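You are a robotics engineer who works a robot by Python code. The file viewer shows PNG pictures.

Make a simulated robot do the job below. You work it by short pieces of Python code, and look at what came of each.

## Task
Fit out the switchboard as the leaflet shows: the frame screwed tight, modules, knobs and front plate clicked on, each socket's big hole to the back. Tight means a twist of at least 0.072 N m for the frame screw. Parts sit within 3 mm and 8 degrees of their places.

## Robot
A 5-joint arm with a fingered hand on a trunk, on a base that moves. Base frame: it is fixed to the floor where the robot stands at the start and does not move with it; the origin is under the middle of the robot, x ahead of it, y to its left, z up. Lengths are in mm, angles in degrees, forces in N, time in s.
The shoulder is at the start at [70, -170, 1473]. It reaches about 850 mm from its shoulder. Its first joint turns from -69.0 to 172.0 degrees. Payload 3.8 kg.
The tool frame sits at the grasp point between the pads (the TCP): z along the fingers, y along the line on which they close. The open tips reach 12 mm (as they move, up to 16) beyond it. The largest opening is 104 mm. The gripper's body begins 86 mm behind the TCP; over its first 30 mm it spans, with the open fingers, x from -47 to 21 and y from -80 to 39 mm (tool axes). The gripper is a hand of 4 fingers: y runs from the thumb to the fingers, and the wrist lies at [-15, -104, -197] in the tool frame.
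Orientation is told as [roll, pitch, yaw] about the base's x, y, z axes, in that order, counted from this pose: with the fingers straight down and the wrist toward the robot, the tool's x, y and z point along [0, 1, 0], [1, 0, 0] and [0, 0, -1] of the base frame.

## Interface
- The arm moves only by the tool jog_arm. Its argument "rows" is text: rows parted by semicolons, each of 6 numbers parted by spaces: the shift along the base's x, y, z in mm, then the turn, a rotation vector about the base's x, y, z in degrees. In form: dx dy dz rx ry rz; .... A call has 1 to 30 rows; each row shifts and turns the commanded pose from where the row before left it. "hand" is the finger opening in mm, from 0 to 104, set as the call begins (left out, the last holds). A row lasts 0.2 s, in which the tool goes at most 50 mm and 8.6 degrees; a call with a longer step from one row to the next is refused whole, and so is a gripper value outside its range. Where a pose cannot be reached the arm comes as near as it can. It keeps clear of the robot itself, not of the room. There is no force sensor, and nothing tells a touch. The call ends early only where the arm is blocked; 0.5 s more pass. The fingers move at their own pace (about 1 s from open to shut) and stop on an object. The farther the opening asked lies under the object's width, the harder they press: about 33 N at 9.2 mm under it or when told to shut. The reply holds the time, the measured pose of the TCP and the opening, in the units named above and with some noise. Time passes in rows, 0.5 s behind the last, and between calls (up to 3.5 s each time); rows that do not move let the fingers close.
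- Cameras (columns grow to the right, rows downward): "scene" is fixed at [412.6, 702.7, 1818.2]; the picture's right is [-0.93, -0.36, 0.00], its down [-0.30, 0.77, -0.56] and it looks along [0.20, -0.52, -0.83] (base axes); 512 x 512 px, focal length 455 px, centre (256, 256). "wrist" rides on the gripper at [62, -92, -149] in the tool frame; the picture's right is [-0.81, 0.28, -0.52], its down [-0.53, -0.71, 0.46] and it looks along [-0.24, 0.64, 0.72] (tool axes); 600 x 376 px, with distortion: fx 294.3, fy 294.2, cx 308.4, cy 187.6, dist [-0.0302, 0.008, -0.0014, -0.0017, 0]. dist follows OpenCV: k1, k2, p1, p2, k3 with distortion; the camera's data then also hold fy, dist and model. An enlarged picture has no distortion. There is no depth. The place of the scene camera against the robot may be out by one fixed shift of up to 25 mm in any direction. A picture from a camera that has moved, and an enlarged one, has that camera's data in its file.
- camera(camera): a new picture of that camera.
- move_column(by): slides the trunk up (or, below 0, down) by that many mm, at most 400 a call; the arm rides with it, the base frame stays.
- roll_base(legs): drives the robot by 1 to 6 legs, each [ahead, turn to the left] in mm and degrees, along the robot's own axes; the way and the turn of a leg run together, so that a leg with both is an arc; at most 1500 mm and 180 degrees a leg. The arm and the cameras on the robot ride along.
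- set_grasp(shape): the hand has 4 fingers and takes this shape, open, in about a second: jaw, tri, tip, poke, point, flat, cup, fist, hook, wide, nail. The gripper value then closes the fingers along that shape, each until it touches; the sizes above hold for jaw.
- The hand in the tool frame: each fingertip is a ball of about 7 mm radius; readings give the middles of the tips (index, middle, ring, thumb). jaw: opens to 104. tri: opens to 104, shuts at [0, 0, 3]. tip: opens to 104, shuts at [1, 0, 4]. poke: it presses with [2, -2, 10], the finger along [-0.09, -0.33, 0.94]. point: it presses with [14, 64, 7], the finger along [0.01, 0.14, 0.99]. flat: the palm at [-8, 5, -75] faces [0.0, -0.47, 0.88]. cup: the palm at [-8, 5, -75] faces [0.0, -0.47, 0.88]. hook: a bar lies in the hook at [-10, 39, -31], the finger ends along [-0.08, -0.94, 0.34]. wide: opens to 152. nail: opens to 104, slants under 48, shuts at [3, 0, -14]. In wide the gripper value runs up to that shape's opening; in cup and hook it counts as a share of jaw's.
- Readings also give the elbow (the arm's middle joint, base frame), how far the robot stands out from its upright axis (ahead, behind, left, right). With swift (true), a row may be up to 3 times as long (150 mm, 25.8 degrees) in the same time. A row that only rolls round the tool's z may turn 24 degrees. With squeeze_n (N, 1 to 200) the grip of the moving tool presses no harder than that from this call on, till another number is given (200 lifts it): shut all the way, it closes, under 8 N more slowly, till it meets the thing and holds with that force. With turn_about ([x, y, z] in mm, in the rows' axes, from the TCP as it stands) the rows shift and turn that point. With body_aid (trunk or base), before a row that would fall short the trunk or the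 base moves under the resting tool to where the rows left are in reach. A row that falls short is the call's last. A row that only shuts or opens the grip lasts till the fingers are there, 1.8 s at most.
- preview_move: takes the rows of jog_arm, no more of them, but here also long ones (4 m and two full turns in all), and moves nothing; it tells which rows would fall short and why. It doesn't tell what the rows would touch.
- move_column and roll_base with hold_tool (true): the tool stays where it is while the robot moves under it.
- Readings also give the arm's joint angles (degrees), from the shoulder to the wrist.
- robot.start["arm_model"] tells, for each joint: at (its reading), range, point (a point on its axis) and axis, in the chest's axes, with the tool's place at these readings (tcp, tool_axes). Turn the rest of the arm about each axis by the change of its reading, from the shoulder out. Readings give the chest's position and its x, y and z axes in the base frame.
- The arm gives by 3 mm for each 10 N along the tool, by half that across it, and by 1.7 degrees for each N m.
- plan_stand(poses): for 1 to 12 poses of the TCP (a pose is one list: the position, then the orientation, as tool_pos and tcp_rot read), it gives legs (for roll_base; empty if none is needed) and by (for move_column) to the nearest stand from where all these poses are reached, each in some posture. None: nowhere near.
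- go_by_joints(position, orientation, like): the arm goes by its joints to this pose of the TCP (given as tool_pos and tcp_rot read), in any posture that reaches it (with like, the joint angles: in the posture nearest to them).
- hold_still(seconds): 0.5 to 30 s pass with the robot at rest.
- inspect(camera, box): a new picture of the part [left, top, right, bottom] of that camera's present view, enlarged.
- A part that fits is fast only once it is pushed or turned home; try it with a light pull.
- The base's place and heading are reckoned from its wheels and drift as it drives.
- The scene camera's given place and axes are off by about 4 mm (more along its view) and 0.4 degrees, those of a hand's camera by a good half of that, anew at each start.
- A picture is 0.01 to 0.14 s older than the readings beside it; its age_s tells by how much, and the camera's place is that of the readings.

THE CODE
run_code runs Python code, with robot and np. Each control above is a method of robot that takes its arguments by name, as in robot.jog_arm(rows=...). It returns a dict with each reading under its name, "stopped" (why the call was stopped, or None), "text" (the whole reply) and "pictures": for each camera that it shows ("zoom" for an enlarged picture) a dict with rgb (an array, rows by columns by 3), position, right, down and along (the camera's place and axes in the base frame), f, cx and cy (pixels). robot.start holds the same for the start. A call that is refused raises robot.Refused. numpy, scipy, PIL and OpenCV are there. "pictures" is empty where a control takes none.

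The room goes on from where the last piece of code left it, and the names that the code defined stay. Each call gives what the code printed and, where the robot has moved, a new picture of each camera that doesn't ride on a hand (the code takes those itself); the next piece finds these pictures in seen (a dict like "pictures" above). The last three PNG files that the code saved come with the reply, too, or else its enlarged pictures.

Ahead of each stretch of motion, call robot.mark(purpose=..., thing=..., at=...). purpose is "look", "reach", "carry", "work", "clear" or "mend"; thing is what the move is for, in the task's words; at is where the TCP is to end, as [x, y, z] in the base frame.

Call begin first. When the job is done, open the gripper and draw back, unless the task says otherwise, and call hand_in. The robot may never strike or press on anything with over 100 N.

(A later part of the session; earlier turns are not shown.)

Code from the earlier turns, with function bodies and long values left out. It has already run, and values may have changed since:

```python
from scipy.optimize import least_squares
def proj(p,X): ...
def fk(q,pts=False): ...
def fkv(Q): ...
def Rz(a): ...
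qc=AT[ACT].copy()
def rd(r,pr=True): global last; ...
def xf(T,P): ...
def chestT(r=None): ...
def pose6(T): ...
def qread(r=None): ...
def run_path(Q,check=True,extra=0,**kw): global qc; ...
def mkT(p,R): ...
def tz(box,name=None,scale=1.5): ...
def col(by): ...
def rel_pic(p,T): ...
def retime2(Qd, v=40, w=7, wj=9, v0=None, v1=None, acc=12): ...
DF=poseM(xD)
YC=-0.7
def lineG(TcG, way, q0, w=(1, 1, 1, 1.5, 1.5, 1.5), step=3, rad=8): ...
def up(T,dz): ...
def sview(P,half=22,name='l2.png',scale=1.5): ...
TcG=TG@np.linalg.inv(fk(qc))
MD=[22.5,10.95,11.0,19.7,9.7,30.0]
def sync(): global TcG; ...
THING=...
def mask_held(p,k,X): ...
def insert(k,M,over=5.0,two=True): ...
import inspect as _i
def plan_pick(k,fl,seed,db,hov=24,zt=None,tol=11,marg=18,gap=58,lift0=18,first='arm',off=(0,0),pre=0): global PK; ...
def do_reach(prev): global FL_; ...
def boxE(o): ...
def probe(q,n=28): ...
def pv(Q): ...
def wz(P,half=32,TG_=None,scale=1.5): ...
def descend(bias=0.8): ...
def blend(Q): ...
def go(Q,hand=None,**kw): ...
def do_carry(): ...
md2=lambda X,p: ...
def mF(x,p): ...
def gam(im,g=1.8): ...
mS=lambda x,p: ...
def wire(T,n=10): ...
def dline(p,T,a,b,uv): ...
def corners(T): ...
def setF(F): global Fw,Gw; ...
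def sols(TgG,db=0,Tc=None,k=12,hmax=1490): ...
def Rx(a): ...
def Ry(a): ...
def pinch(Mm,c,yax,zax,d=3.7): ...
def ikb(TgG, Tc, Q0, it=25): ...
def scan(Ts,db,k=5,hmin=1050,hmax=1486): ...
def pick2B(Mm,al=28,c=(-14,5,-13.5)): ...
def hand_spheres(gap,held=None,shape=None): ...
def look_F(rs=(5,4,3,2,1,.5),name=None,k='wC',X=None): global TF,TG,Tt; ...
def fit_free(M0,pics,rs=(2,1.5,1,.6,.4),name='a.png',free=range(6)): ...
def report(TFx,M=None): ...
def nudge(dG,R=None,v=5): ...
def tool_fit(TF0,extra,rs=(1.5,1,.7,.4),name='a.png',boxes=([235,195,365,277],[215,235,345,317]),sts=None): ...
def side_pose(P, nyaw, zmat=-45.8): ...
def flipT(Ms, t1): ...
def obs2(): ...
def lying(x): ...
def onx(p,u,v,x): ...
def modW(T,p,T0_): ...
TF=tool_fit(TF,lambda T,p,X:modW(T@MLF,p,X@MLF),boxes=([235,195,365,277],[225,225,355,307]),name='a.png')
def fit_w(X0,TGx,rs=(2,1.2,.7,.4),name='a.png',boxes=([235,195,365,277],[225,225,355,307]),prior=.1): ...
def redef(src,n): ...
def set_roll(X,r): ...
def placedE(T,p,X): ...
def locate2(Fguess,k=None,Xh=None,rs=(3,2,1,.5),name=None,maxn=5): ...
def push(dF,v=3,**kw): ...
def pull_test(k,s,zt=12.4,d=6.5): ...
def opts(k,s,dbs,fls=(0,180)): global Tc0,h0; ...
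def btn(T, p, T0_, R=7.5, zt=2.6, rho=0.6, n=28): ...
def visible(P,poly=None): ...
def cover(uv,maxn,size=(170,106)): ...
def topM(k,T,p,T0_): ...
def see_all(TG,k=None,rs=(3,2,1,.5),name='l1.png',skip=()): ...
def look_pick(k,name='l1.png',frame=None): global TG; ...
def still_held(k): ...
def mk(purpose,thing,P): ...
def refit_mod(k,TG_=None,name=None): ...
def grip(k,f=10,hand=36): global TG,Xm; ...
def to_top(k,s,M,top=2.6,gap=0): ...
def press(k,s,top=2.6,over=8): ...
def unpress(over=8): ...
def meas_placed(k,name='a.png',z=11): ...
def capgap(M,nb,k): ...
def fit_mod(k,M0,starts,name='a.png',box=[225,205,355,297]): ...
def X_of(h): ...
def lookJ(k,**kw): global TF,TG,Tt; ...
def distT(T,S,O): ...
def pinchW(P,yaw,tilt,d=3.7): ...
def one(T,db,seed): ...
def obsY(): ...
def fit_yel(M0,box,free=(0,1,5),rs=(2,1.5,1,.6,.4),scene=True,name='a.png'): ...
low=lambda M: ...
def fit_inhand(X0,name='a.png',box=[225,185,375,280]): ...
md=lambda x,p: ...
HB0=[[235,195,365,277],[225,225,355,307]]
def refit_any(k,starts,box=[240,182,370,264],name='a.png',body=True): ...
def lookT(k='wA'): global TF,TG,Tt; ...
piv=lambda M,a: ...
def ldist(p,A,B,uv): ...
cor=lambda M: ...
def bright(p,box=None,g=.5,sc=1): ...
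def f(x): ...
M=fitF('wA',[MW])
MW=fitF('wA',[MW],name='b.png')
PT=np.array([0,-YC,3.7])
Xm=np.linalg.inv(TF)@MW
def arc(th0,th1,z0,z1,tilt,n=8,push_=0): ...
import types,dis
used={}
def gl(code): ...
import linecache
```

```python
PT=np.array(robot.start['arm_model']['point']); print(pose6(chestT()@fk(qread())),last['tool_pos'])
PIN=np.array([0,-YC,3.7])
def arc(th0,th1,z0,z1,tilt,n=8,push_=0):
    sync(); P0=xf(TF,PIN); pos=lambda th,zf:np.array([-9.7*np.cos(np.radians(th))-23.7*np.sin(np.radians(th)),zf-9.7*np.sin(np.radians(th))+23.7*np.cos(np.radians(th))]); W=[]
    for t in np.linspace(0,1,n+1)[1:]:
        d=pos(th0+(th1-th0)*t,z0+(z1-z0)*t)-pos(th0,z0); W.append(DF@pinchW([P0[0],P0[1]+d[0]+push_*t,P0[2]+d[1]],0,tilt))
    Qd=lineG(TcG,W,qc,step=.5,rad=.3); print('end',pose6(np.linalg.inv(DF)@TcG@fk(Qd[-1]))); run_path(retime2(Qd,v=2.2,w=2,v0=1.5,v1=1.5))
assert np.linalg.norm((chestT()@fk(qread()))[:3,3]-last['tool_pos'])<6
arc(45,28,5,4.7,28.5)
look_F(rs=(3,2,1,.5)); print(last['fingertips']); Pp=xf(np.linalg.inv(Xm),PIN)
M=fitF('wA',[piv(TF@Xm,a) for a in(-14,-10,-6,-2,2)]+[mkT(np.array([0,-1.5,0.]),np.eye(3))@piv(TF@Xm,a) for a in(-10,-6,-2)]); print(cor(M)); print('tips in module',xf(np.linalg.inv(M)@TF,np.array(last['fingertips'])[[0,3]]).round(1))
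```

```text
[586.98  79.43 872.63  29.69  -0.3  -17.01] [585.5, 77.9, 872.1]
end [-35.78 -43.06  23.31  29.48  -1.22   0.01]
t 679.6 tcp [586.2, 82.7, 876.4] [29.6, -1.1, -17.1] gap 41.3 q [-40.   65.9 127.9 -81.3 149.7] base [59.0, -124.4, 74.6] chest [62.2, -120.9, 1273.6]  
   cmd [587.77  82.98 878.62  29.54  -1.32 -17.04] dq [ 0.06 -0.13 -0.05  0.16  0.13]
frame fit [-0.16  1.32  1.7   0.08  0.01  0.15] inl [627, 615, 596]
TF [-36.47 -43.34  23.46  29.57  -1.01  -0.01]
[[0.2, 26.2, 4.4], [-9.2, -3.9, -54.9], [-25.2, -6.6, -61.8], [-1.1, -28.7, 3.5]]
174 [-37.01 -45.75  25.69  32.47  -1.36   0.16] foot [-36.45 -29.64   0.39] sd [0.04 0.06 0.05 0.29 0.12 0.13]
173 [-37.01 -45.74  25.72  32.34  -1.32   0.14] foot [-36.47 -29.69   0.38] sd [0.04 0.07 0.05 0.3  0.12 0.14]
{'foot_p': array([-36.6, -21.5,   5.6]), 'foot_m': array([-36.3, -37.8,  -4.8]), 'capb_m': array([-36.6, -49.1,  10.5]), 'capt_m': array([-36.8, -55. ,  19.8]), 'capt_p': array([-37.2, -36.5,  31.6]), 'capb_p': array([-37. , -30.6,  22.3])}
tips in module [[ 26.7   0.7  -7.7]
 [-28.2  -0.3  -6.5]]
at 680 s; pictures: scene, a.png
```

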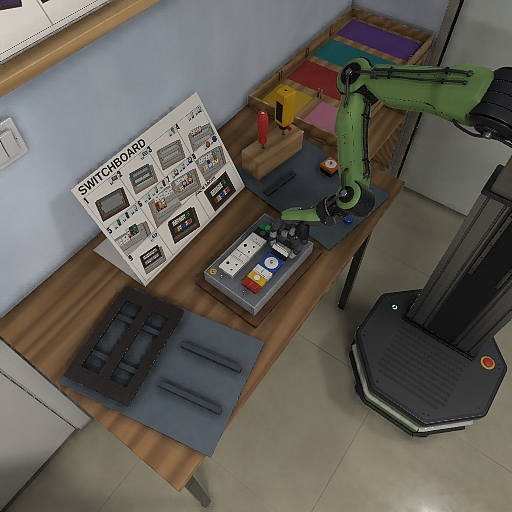

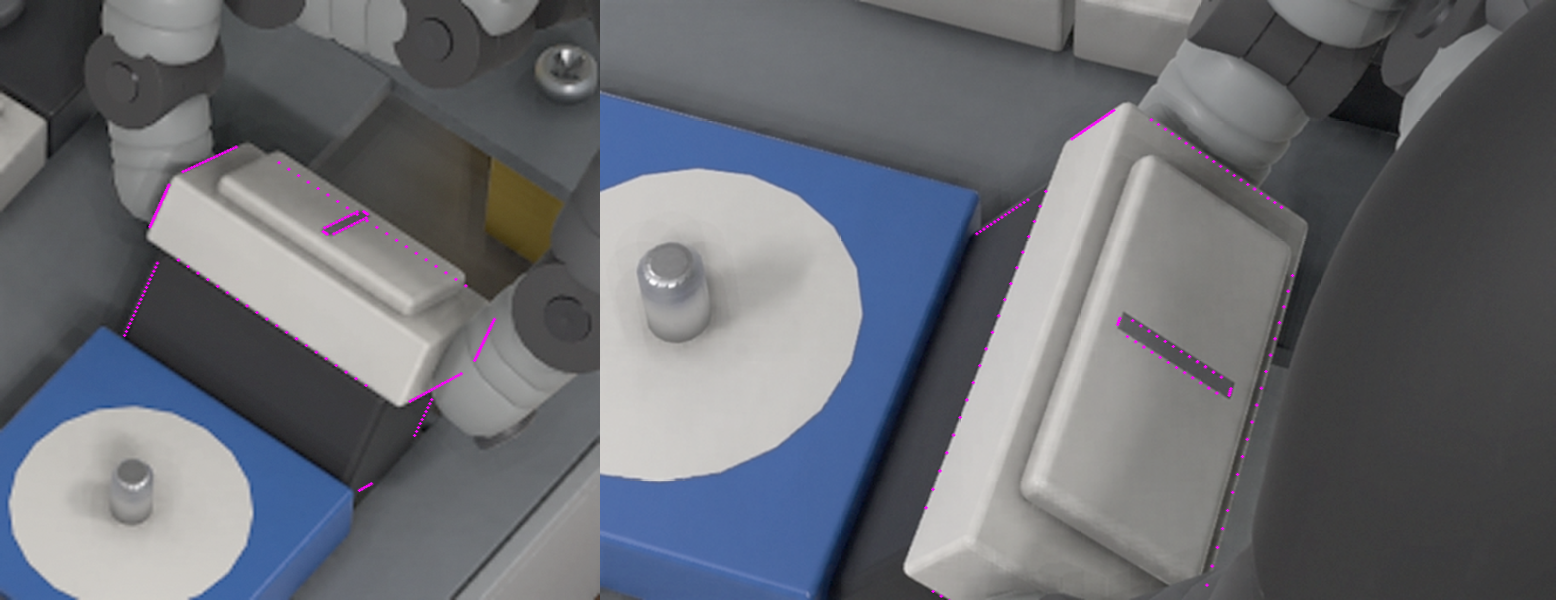

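```python
Xm=np.linalg.inv(TF)@M
arc(32.4,9,5.6,4.2,32.5)
look_F(rs=(3,2,1,.5)); print(last['fingertips']); Pp=xf(np.linalg.inv(Xm),PIN)
M=fitF('wA',[piv(TF@Xm,a) for a in(-22,-26,-19,-16,-12)]+[mkT(np.array([0,-1.2,0.]),np.eye(3))@piv(TF@Xm,a) for a in(-22,-18,-14)]); print(cor(M)); print('tips in module',xf(np.linalg.inv(M)@TF,np.array(last['fingertips'])[[0,3]]).round(1))
```

```text
end [-36.35 -35.88  29.15  32.22   0.29  -0.02]
t 680.9 tcp [589.3, 89.6, 882.5] [32.1, -0.1, -17.1] gap 35.7 q [-40.9  68.3 127.9 -79.3 153.9] base [59.0, -124.3, 74.6] chest [62.3, -120.8, 1273.6]  
   cmd [589.81  90.75 883.93  32.37   0.2  -17.13] dq [ 0.59 -0.59 -0.01 -0.34 -1.08]
frame fit [ 1.91  0.69  0.47  0.16 -0.08 -0.04] inl [586, 569, 552]
TF [-36.3  -35.14  29.13  31.95   0.11   0.08]
[[0.3, 25.4, 3.4], [-9.2, -3.9, -54.9], [-24.9, -5.5, -62.9], [0.0, -26.7, 2.5]]
189 [-38.23 -34.11  31.67   3.47   0.3    0.79] foot [-38.41 -32.3    1.73] sd [0.05 0.02 0.06 0.36 0.21 0.11]
179 [-38.73 -33.91  32.4    9.53   0.31   0.52] foot [-38.94 -28.95   2.82] sd [0.04 0.05 0.05 0.28 0.19 0.11]
{'foot_p': array([-38.5, -22.6,   2.3]), 'foot_m': array([-38.3, -42. ,   1.1]), 'capb_m': array([-38.1, -44.4,  20. ]), 'capt_m': array([-38.1, -45. ,  31. ]), 'capt_p': array([-38.4, -23.2,  32.3]), 'capb_p': array([-38.4, -22.5,  21.4])}
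tips in module [[ 27.4   0.4  -5.2]
 [-24.7   0.3  -4.8]]
at 681 s; pictures: scene, a.png
```

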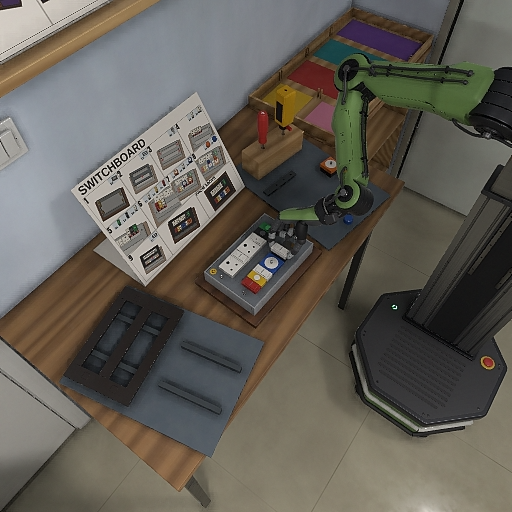

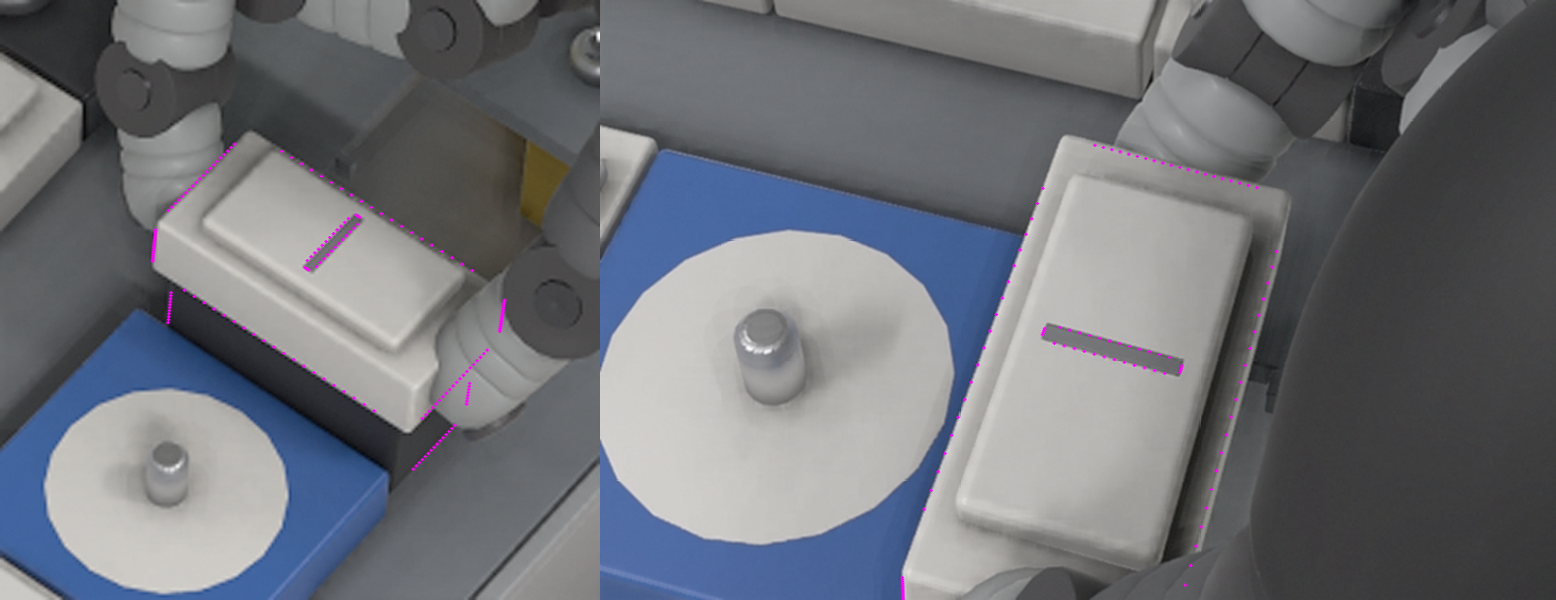

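```python
Xm=np.linalg.inv(TF)@M
push([2.3,-1.5,.3],v=2)
look_F(rs=(3,2,1,.5)); print(last['fingertips']); Pp=xf(np.linalg.inv(Xm),PIN)
M=fitF('wA',[piv(TF@Xm,a) for a in(0,2,-2)]); print(cor(M)); print('tips in module',xf(np.linalg.inv(M)@TF,np.array(last['fingertips'])[[0,3]]).round(1))
```

```text
t 681.5 tcp [590.9, 87.5, 883.0] [32.1, 0.0, -17.1] gap 36.2 q [-42.3  69.8 127.8 -78.7 155.8] base [59.0, -124.4, 74.6] chest [62.4, -120.6, 1273.6]  
   cmd [591.55  89.6  884.37  32.26  -0.1  -17.04] dq [-0.16 -0.01 -0.05  0.13 -0.01]
frame fit [-2.15 -0.44 -0.55  0.    0.1   0.05] inl [555, 554, 551]
TF [-34.35 -37.26  28.7   32.02   0.12   0.12]
[[0.3, 25.4, 3.4], [-9.2, -3.9, -54.9], [-24.9, -5.5, -62.9], [-1.3, -27.4, 2.8]]
211 [-36.31 -36.89  31.1    8.09  -0.55   1.8 ] foot [-36.16 -32.66   1.4 ] sd [0.04 0.02 0.05 0.26 0.2  0.09]
211 [-36.33 -36.89  31.13   8.21  -0.6    1.86] foot [-36.16 -32.59   1.44] sd [0.03 0.02 0.05 0.28 0.2  0.08]
{'foot_p': array([-36.5, -23.1,   2.8]), 'foot_m': array([-35.8, -42.3,   0. ]), 'capb_m': array([-35.9, -46.2,  18.7]), 'capt_m': array([-36. , -47.7,  29.6]), 'capt_p': array([-36.7, -26.1,  32.6]), 'capb_p': array([-36.6, -24.5,  21.8])}
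tips in module [[ 27.3   0.1  -5.5]
 [-25.5   0.   -5.2]]
at 682 s; pictures: scene, a.png
```

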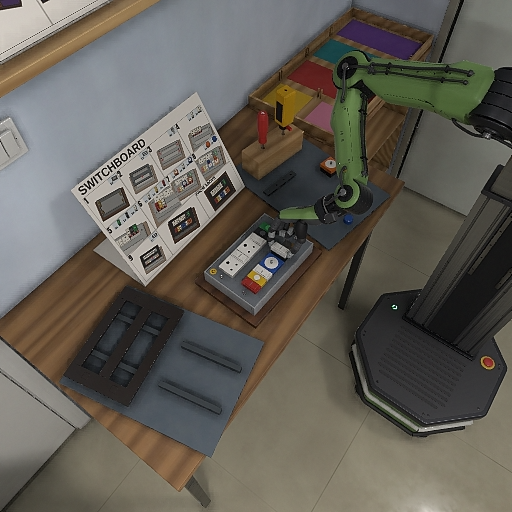

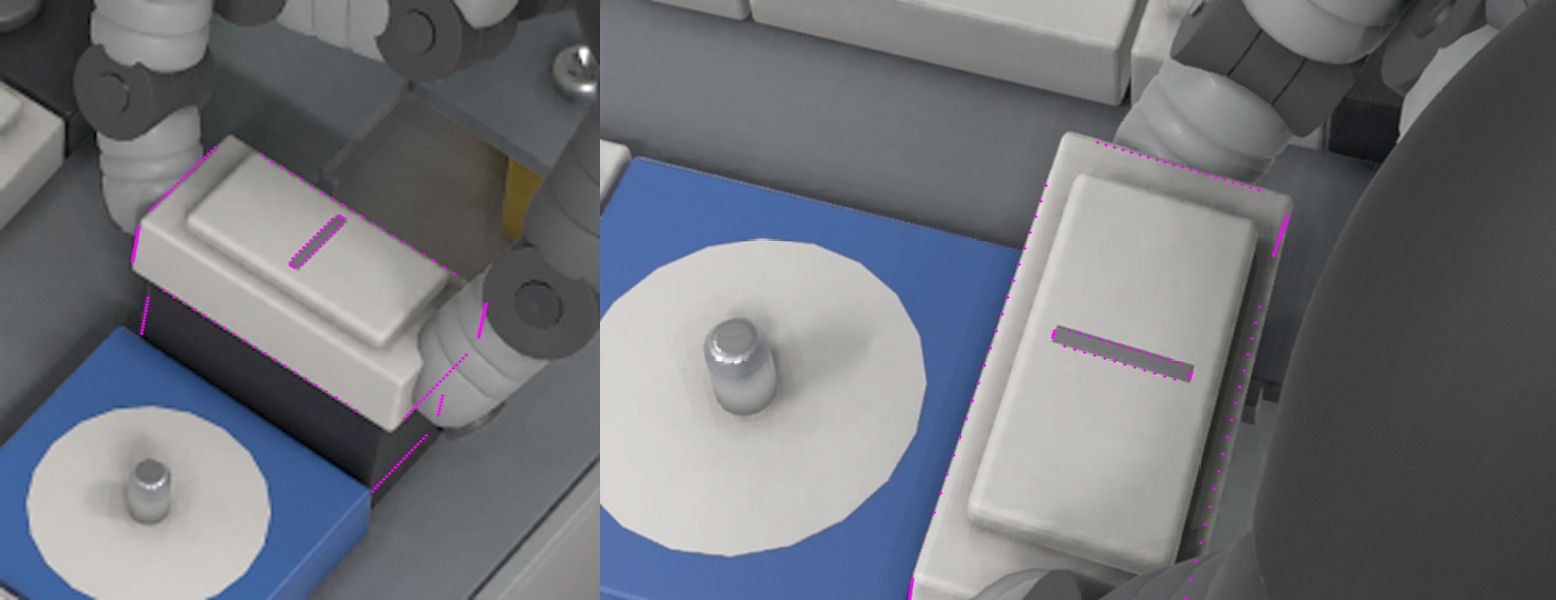

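```python
ps_=[rel_pic(sview(xf(DF@M,[0,0,-14]),half=13,name=None,scale=2),DF) for _ in range(4)]; pS=dict(ps_[0]); pS['rgb']=np.mean([p['rgb'] for p in ps_],0).astype(np.uint8)
im=bright(pS,g=.55); from PIL import ImageDraw; dr=ImageDraw.Draw(im)
for a,c_ in((0,(255,0,255)),(-4.5,(0,255,0))):
    Mi=M@mkT(np.array([0,0,0.]),Rx(a))
    for P_ in([[-19.4,9.4,z] for z in np.linspace(-14,-30,7)],[[19.4,9.4,z] for z in np.linspace(-14,-30,7)],[[-19.4,y,-29.8] for y in np.linspace(-9,9,7)],[[-22.3,10.7,z] for z in(0,-5.5,-11)],[[22.3,10.7,z] for z in(0,-5.5,-11)]):
        for u_ in proj(pS,xf(Mi,np.array(P_))): dr.ellipse([u_[0]-1.5,u_[1]-1.5,u_[0]+1.5,u_[1]+1.5],fill=c_)
im.save('c.png')
```

```text
at 682 s; pictures: c.png
```

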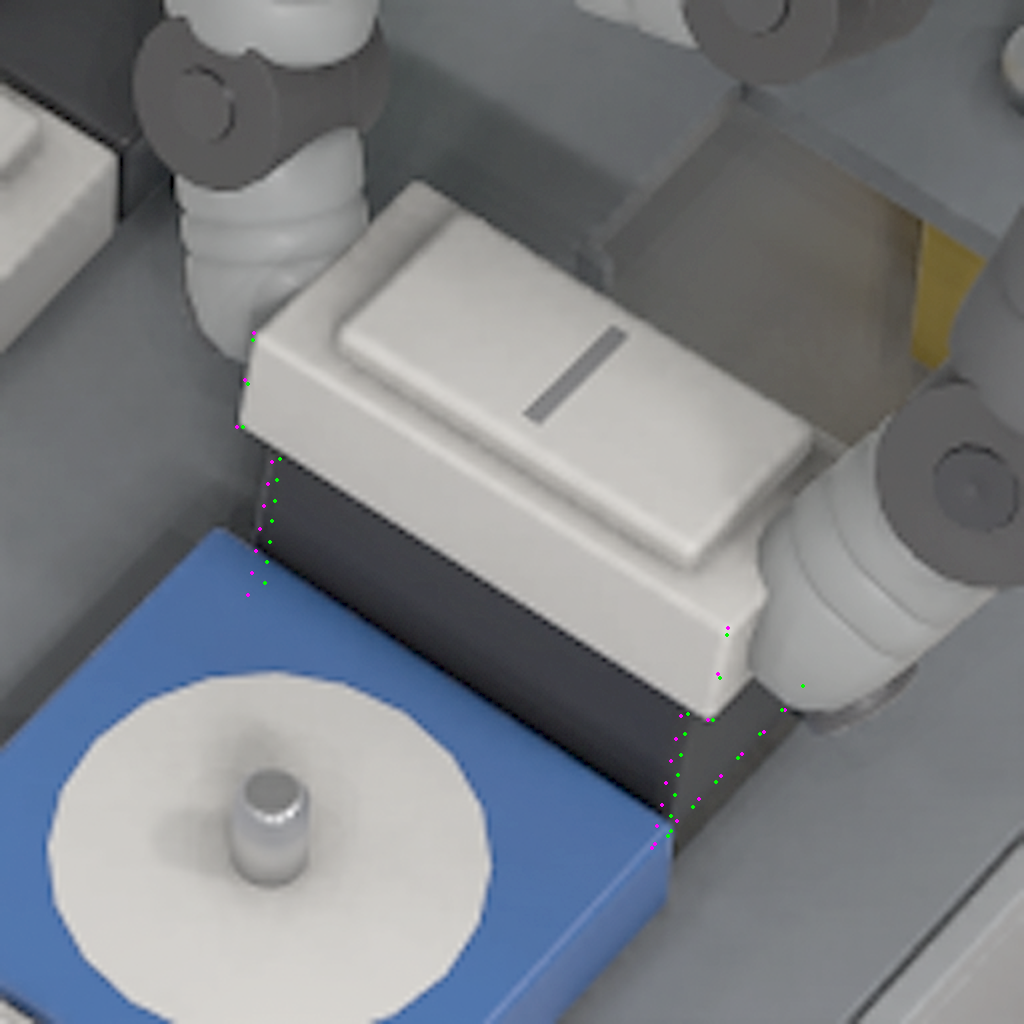

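```python
look_F(rs=(3,2,1,.5))
M=fitF('wA',[piv(TF@Xm,a) for a in (0,2,4)],name='a.png')
print(cor(M)); print(last['fingertips'])
p=robot.camera(camera='wrist')['pictures']['wrist']
from PIL import Image
Image.fromarray(p['rgb']).resize((1200,752)).save('w.png')
```

```text
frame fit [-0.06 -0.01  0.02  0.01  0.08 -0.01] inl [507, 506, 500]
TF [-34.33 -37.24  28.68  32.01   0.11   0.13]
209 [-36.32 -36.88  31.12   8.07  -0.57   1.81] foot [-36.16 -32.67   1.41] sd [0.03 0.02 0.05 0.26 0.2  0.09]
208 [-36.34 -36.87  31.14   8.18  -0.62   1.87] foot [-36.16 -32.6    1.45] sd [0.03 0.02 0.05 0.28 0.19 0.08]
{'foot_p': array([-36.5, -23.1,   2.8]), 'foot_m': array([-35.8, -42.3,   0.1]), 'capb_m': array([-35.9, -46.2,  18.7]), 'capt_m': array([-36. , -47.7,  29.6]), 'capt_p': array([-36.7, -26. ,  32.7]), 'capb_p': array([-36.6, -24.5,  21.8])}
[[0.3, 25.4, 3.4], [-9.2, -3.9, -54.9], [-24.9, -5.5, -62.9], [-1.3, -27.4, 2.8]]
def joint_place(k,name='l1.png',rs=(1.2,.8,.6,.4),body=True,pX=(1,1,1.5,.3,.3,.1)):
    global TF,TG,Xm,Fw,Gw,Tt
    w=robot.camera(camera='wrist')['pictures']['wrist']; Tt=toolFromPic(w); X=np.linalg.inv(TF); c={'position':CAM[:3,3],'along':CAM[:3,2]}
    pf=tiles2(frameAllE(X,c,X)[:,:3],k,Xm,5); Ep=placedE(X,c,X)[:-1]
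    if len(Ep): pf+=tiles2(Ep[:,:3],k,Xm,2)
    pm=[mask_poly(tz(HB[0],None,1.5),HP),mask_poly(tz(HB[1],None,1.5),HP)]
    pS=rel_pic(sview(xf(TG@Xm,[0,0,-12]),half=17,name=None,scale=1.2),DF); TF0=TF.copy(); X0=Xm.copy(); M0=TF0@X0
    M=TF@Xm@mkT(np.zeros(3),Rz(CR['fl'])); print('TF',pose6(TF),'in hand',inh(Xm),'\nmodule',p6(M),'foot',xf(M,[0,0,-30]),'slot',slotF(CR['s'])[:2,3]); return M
at 682 s; pictures: a.png, w.png
```

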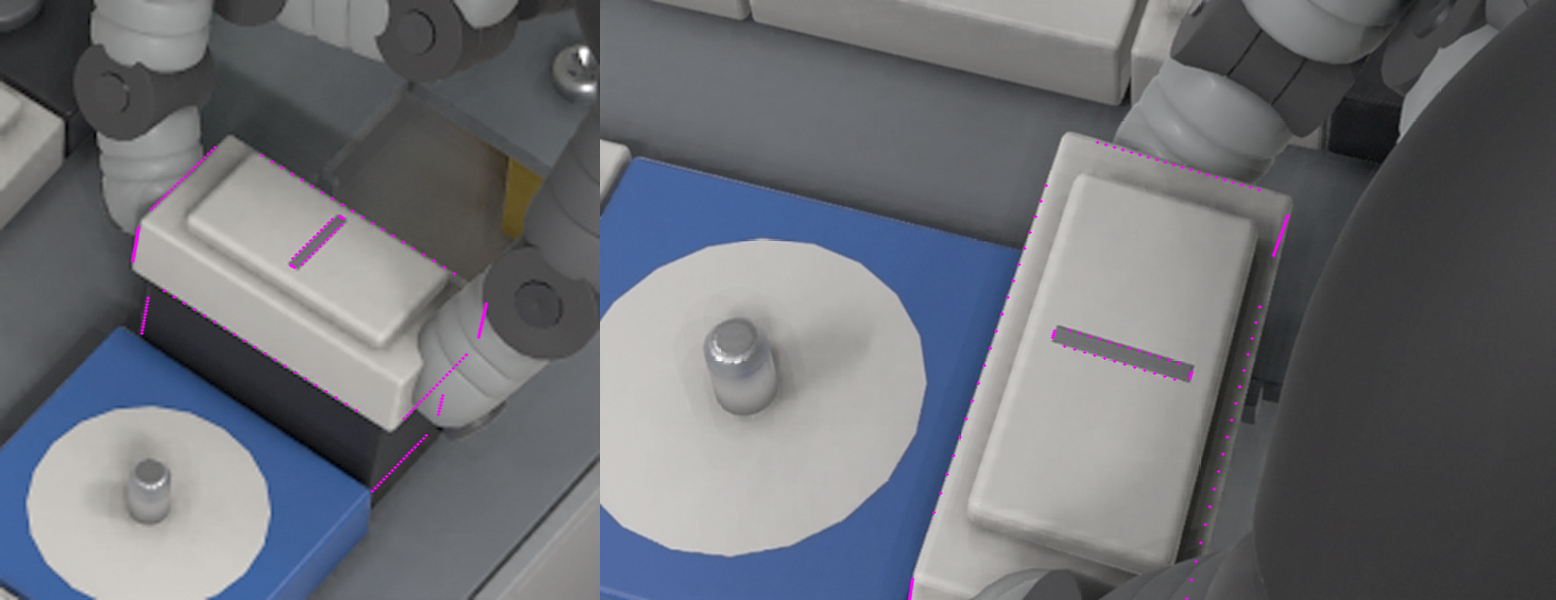

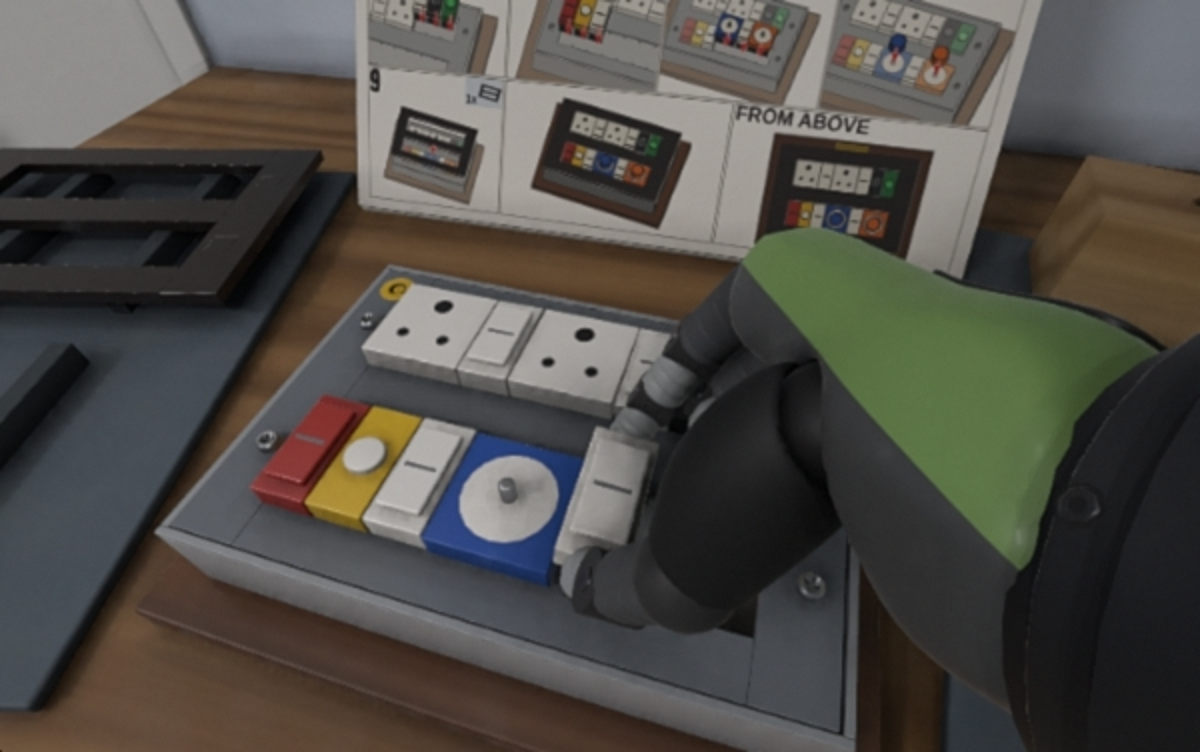

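```python
def pin_move(dF,dyaw=0,dpitch=0,n=6,v=3,run=True,**kw):
    # shift the pinch point by dF (frame axes), turn the pinch axis; the roll about it is left free
    sync(); Fi=np.linalg.inv(DF); A=Fi@TcG@fk(qc); P0=xf(A,PIN); a0=A[:3,1].copy(); Q=[qc.copy()]
    for t in np.linspace(0,1,n+1)[1:]:
        P=P0+np.array(dF,float)*t; a=Rz(dyaw*t)@Ry(dpitch*t)@a0
        def f(q): T=Fi@TcG@fk(q); return np.r_[xf(T,PIN)-P,30*(T[:3,1]-a)]
        Q.append(least_squares(f,Q[-1]).x)
    print('from',pose6(A),'to',pose6(Fi@TcG@fk(Q[-1])),(Q[-1]-Q[0]).round(2))
    if run: run_path(retime2(np.array(Q),v=v,w=3,v0=4,v1=3),**kw)
pin_move([.2,4.3,0],dyaw=-1.4,run=False)
pin_move([.2,4.3,0],dyaw=0,run=False)
z=tz([300,200,345,290],'z1.png',2.5)
```

```text
from [-34.33 -37.24  28.68  32.01   0.11   0.13] to [-34.18 -32.94  28.67  32.27   0.11  -1.27] [ 3.15 -3.45 -0.45 -1.62 -3.42]
from [-34.33 -37.24  28.68  32.01   0.11   0.13] to [-34.13 -32.95  28.67  32.22   0.11   0.13] [ 1.5  -1.37 -0.49  0.03 -1.83]
at 682 s; pictures: z1.png
```

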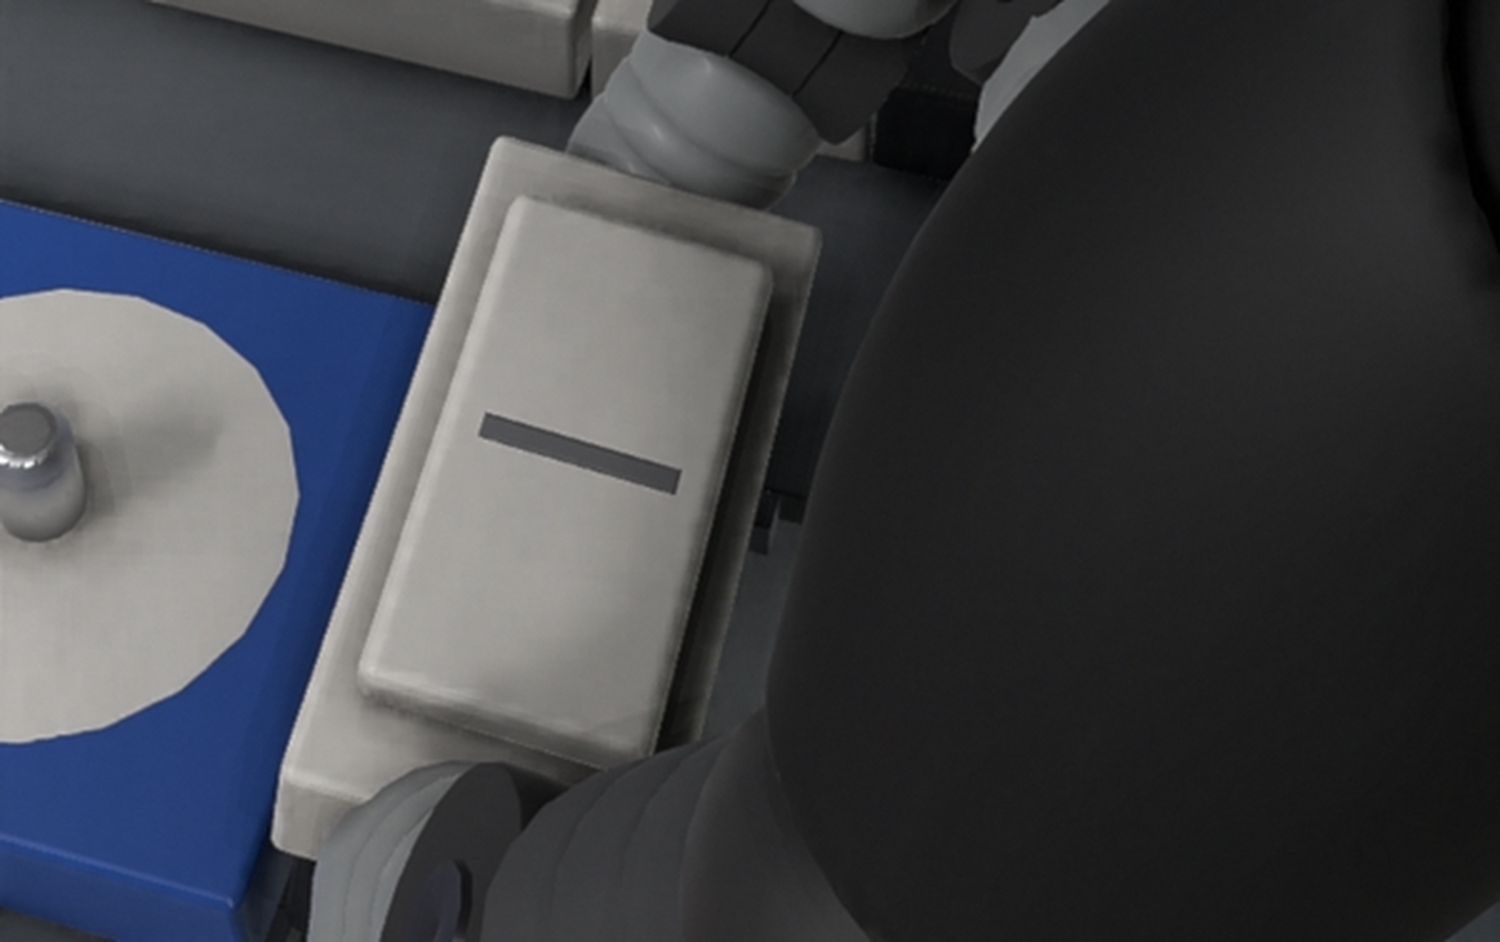

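```python
Xm=np.linalg.inv(TF)@M; Pp=xf(np.linalg.inv(Xm),PIN)
mk('work',THING['wA'],xf(DF,TF[:3,3]+[.2,3.9,0]))
pin_move([.2,3.9,0],dyaw=-1.3)
look_F(rs=(3,2,1,.5))
M=fitF('wA',[piv(TF@Xm,a) for a in (0,-4,-7)],name='a.png')
print(cor(M)); print(last['fingertips'])
```

```text
from [-34.33 -37.24  28.68  32.01   0.11   0.13] to [-34.17 -33.34  28.67  32.26   0.11  -1.17] [ 2.9  -3.19 -0.41 -1.5  -3.14]
t 682.3 tcp [591.9, 89.6, 883.6] [32.6, 0.1, -18.4] gap 34.1 q [-39.8  67.  127.5 -80.2 153.4] base [59.0, -124.4, 74.6] chest [62.3, -120.8, 1273.6]  
   cmd [592.46  92.24 883.44  32.37  -0.05 -18.28] dq [-0.4   0.39  0.11 -0.    0.74]
frame fit [-0.63 -0.03 -0.69 -0.02 -0.05  0.11] inl [565, 563, 560]
TF [-34.29 -34.27  28.94  32.35   0.2   -1.3 ]
221 [-36.25 -32.89  31.11   0.63  -0.57  -0.31] foot [-35.95 -32.56   1.11] sd [0.04 0.03 0.06 0.26 0.25 0.07]
220 [-36.25 -32.89  31.1    0.65  -0.51  -0.31] foot [-35.98 -32.55   1.11] sd [0.04 0.03 0.05 0.26 0.26 0.07]
{'foot_p': array([-35.9, -22.9,   1.2]), 'foot_m': array([-36. , -42.3,   1. ]), 'capb_m': array([-36.2, -43.7,  20. ]), 'capt_m': array([-36.3, -43.8,  31. ]), 'capt_p': array([-36.2, -21.9,  31.2]), 'capb_p': array([-36.1, -21.8,  20.2])}
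[[0.3, 25.4, 3.4], [-9.2, -3.9, -54.9], [-24.9, -5.5, -62.9], [-1.3, -27.4, 2.8]]
at 682 s; pictures: scene, a.png
```

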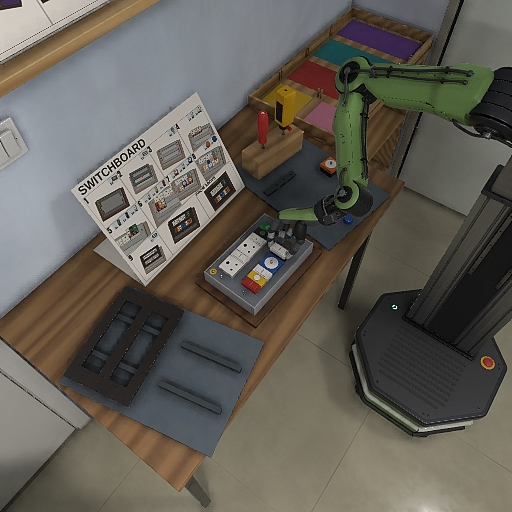

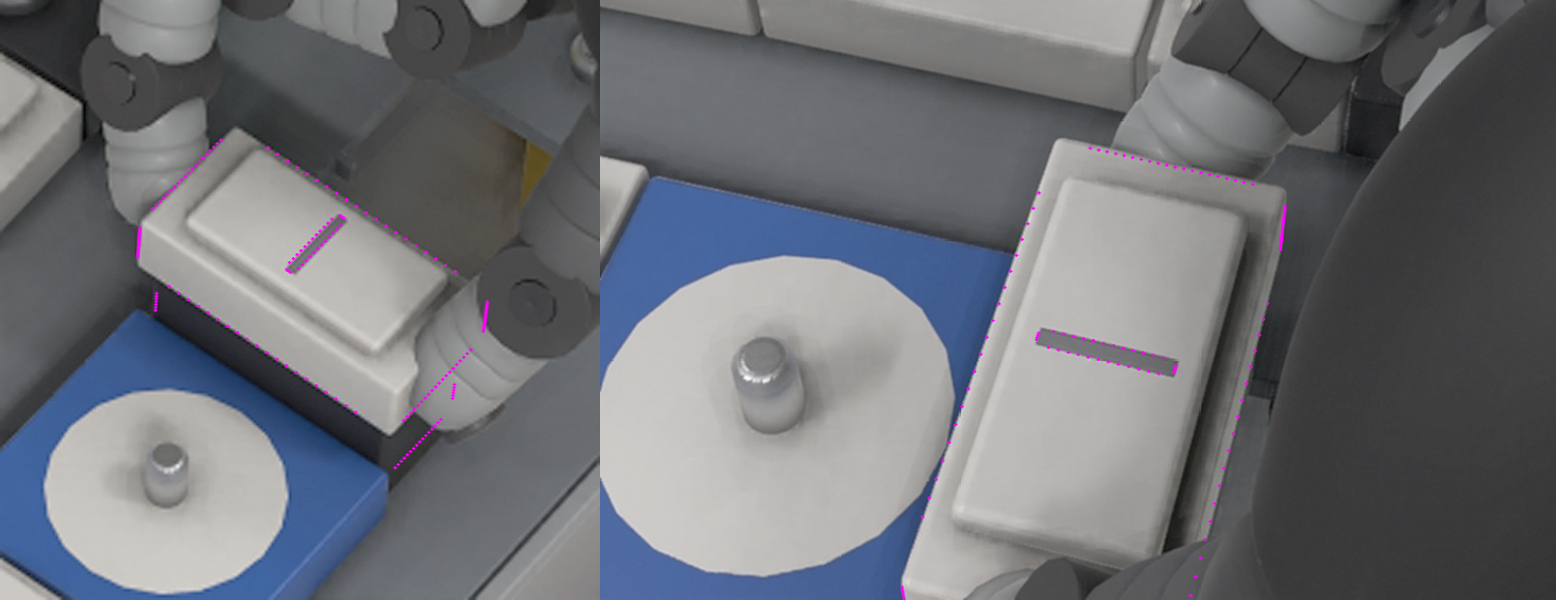

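```python
Xm=np.linalg.inv(TF)@M; Pp=xf(np.linalg.inv(Xm),PIN)
mk('carry',THING['wA'],xf(DF,TF[:3,3]+[.1,-1.3,-6.5]))
pin_move([.1,-1.25,0],dyaw=.2,n=3)
look_F(rs=(3,2,1,.5))
M=fitF('wA',[piv(TF@Xm,a) for a in (0,2)],name='a.png')
print(cor(M)); print(last['fingertips'])
```

```text
from [-34.29 -34.27  28.94  32.35   0.2   -1.3 ] to [-34.18 -35.52  28.95  32.31   0.2   -1.1 ] [-0.71  0.73  0.12  0.28  0.82]
t 682.6 tcp [592.1, 89.6, 883.7] [32.6, 0.0, -18.4] gap 34.0 q [-39.8  67.1 127.5 -80.2 153.4] base [59.0, -124.4, 74.6] chest [62.3, -120.7, 1273.6]  
   cmd [592.16  90.01 883.54  32.42   0.02 -18.27] dq [ 0.71 -0.63 -0.12 -0.28 -0.82]
frame fit [ 0.09 -0.03 -0.09 -0.02 -0.04 -0.01] inl [552, 551, 550]
TF [-34.05 -34.2   29.1   32.32   0.15  -1.24]
223 [-36.02 -32.77  31.2    0.38  -0.52  -0.29] foot [-35.75 -32.57   1.2 ] sd [0.04 0.03 0.06 0.26 0.28 0.07]
223 [-36.03 -32.76  31.21   0.37  -0.63  -0.29] foot [-35.7  -32.57   1.21] sd [0.04 0.03 0.06 0.26 0.29 0.07]
{'foot_p': array([-35.7, -22.9,   1.3]), 'foot_m': array([-35.8, -42.3,   1.1]), 'capb_m': array([-36. , -43.6,  20.1]), 'capt_m': array([-36.1, -43.7,  31.1]), 'capt_p': array([-36. , -21.8,  31.3]), 'capb_p': array([-35.9, -21.7,  20.3])}
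[[0.3, 25.4, 3.4], [-9.2, -3.9, -54.9], [-24.9, -5.5, -62.9], [-1.3, -27.4, 2.8]]
at 683 s; pictures: scene, a.png
```

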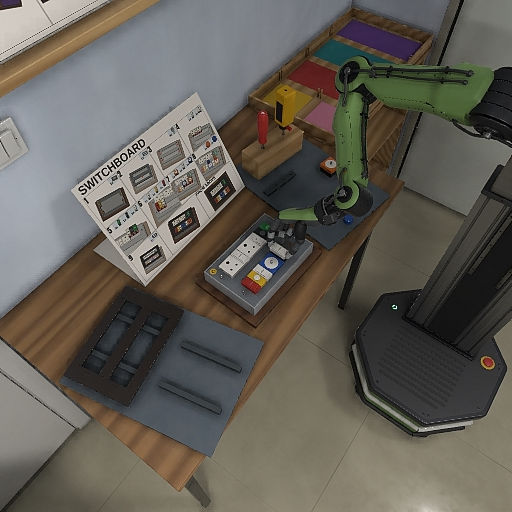

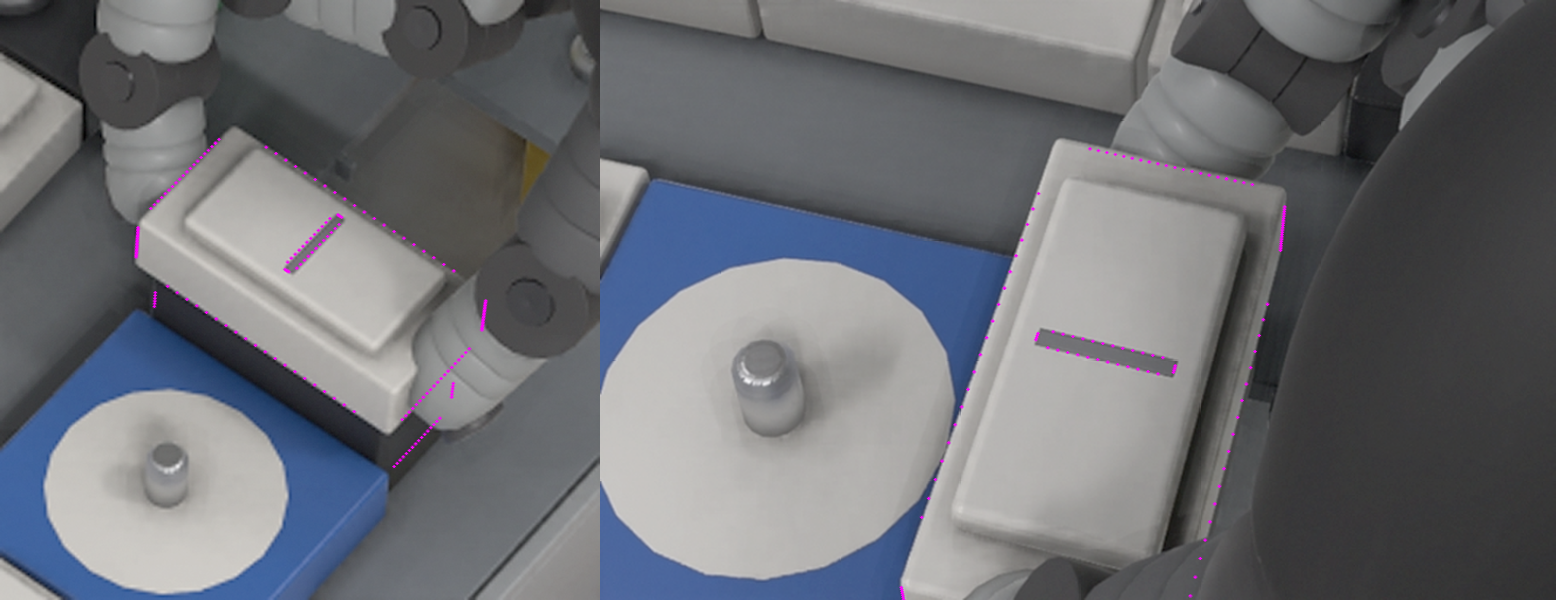

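```python
Xm=np.linalg.inv(TF)@M; Pp=xf(np.linalg.inv(Xm),PIN)
pin_move([-.1,-1.25,0],dyaw=.2,n=3)
look_F(rs=(3,2,1,.5))
M=fitF('wA',[piv(TF@Xm,a) for a in (0,2)],name='a.png')
print(cor(M)); print(last['fingertips'])
```

```text
from [-34.05 -34.2   29.1   32.32   0.15  -1.24] to [-34.15 -35.45  29.1   32.26   0.15  -1.04] [-0.65  0.65  0.14  0.22  0.71]
t 683.2 tcp [591.6, 88.5, 884.8] [32.6, -0.1, -17.8] gap 34.0 q [-41.7  69.2 127.9 -79.5 155.7] base [59.0, -124.4, 74.6] chest [62.4, -120.6, 1273.6]  
   cmd [592.36  90.4  883.92  32.4   -0.06 -18.2 ] dq [-1.25  1.45  0.26  0.48  1.59]
frame fit [ 0.5  -0.17 -0.38  0.03  0.01 -0.16] inl [525, 520, 517]
TF [-33.63 -36.83  29.55  32.38   0.17  -0.71]
228 [-35.44 -35.89  31.48   6.35  -0.75  -0.35] foot [-35.03 -32.58   1.66] sd [0.04 0.02 0.05 0.21 0.18 0.06]
226 [-35.44 -35.89  31.48   6.36  -0.78  -0.35] foot [-35.01 -32.57   1.66] sd [0.04 0.02 0.05 0.22 0.18 0.07]
{'foot_p': array([-35. , -22.9,   2.7]), 'foot_m': array([-35.1, -42.2,   0.6]), 'capb_m': array([-35.3, -45.6,  19.3]), 'capt_m': array([-35.5, -46.8,  30.3]), 'capt_p': array([-35.4, -25. ,  32.7]), 'capb_p': array([-35.2, -23.8,  21.8])}
[[0.3, 25.4, 3.4], [-9.2, -3.9, -54.9], [-24.9, -5.5, -62.9], [-0.3, -27.4, 4.1]]
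at 683 s; pictures: scene, a.png
```

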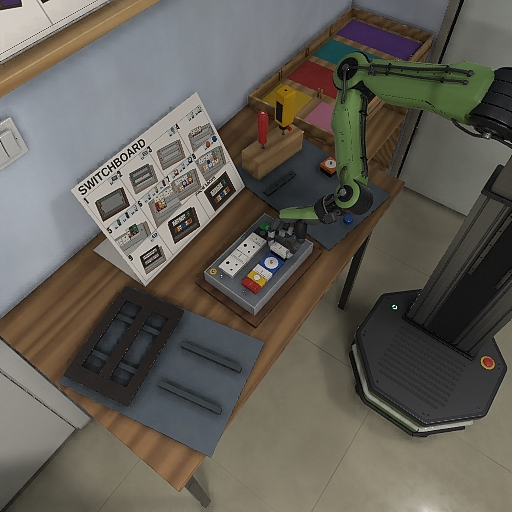

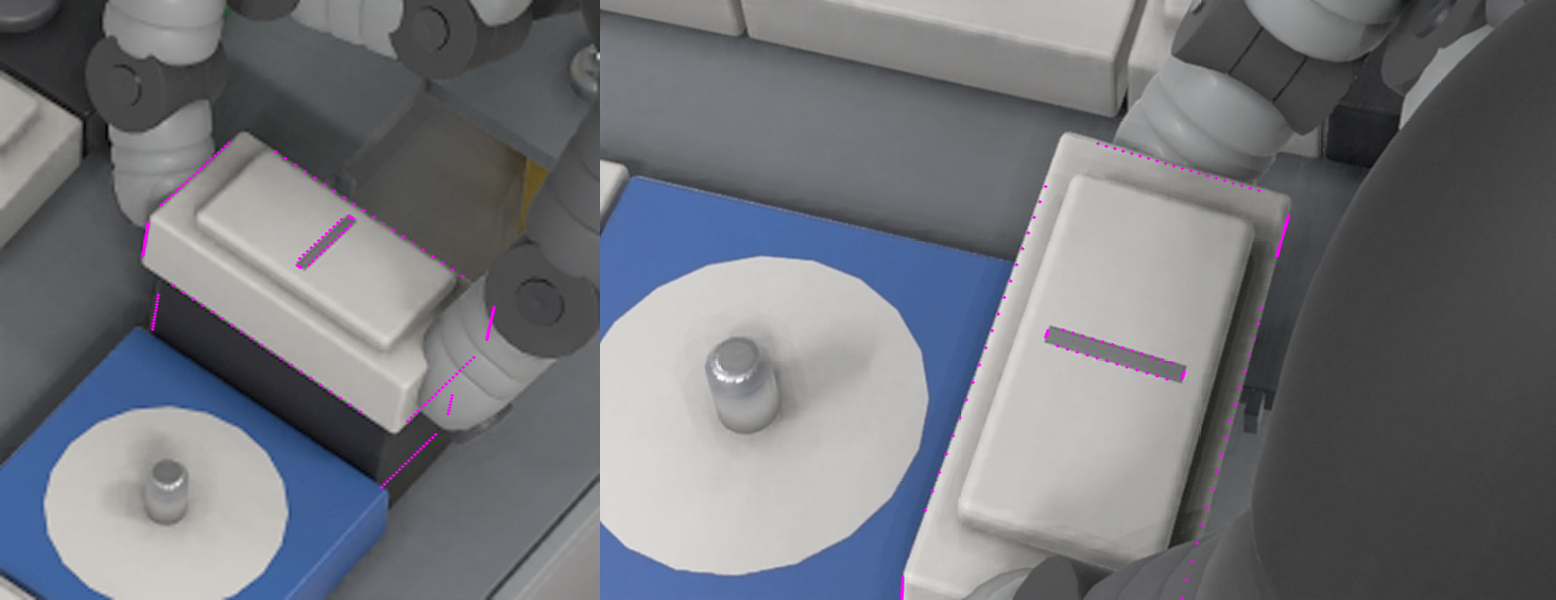

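```python
print(MD); 
z=tz([310,235,345,265],'z1.png',3)
p=sview(xf(DF,[-14,-45,0]),half=10,name='z2.png',scale=3)
```

```text
[22.5, 10.95, 11.0, 19.7, 9.7, 30.0]
at 683 s; pictures: z1.png, z2.png
```

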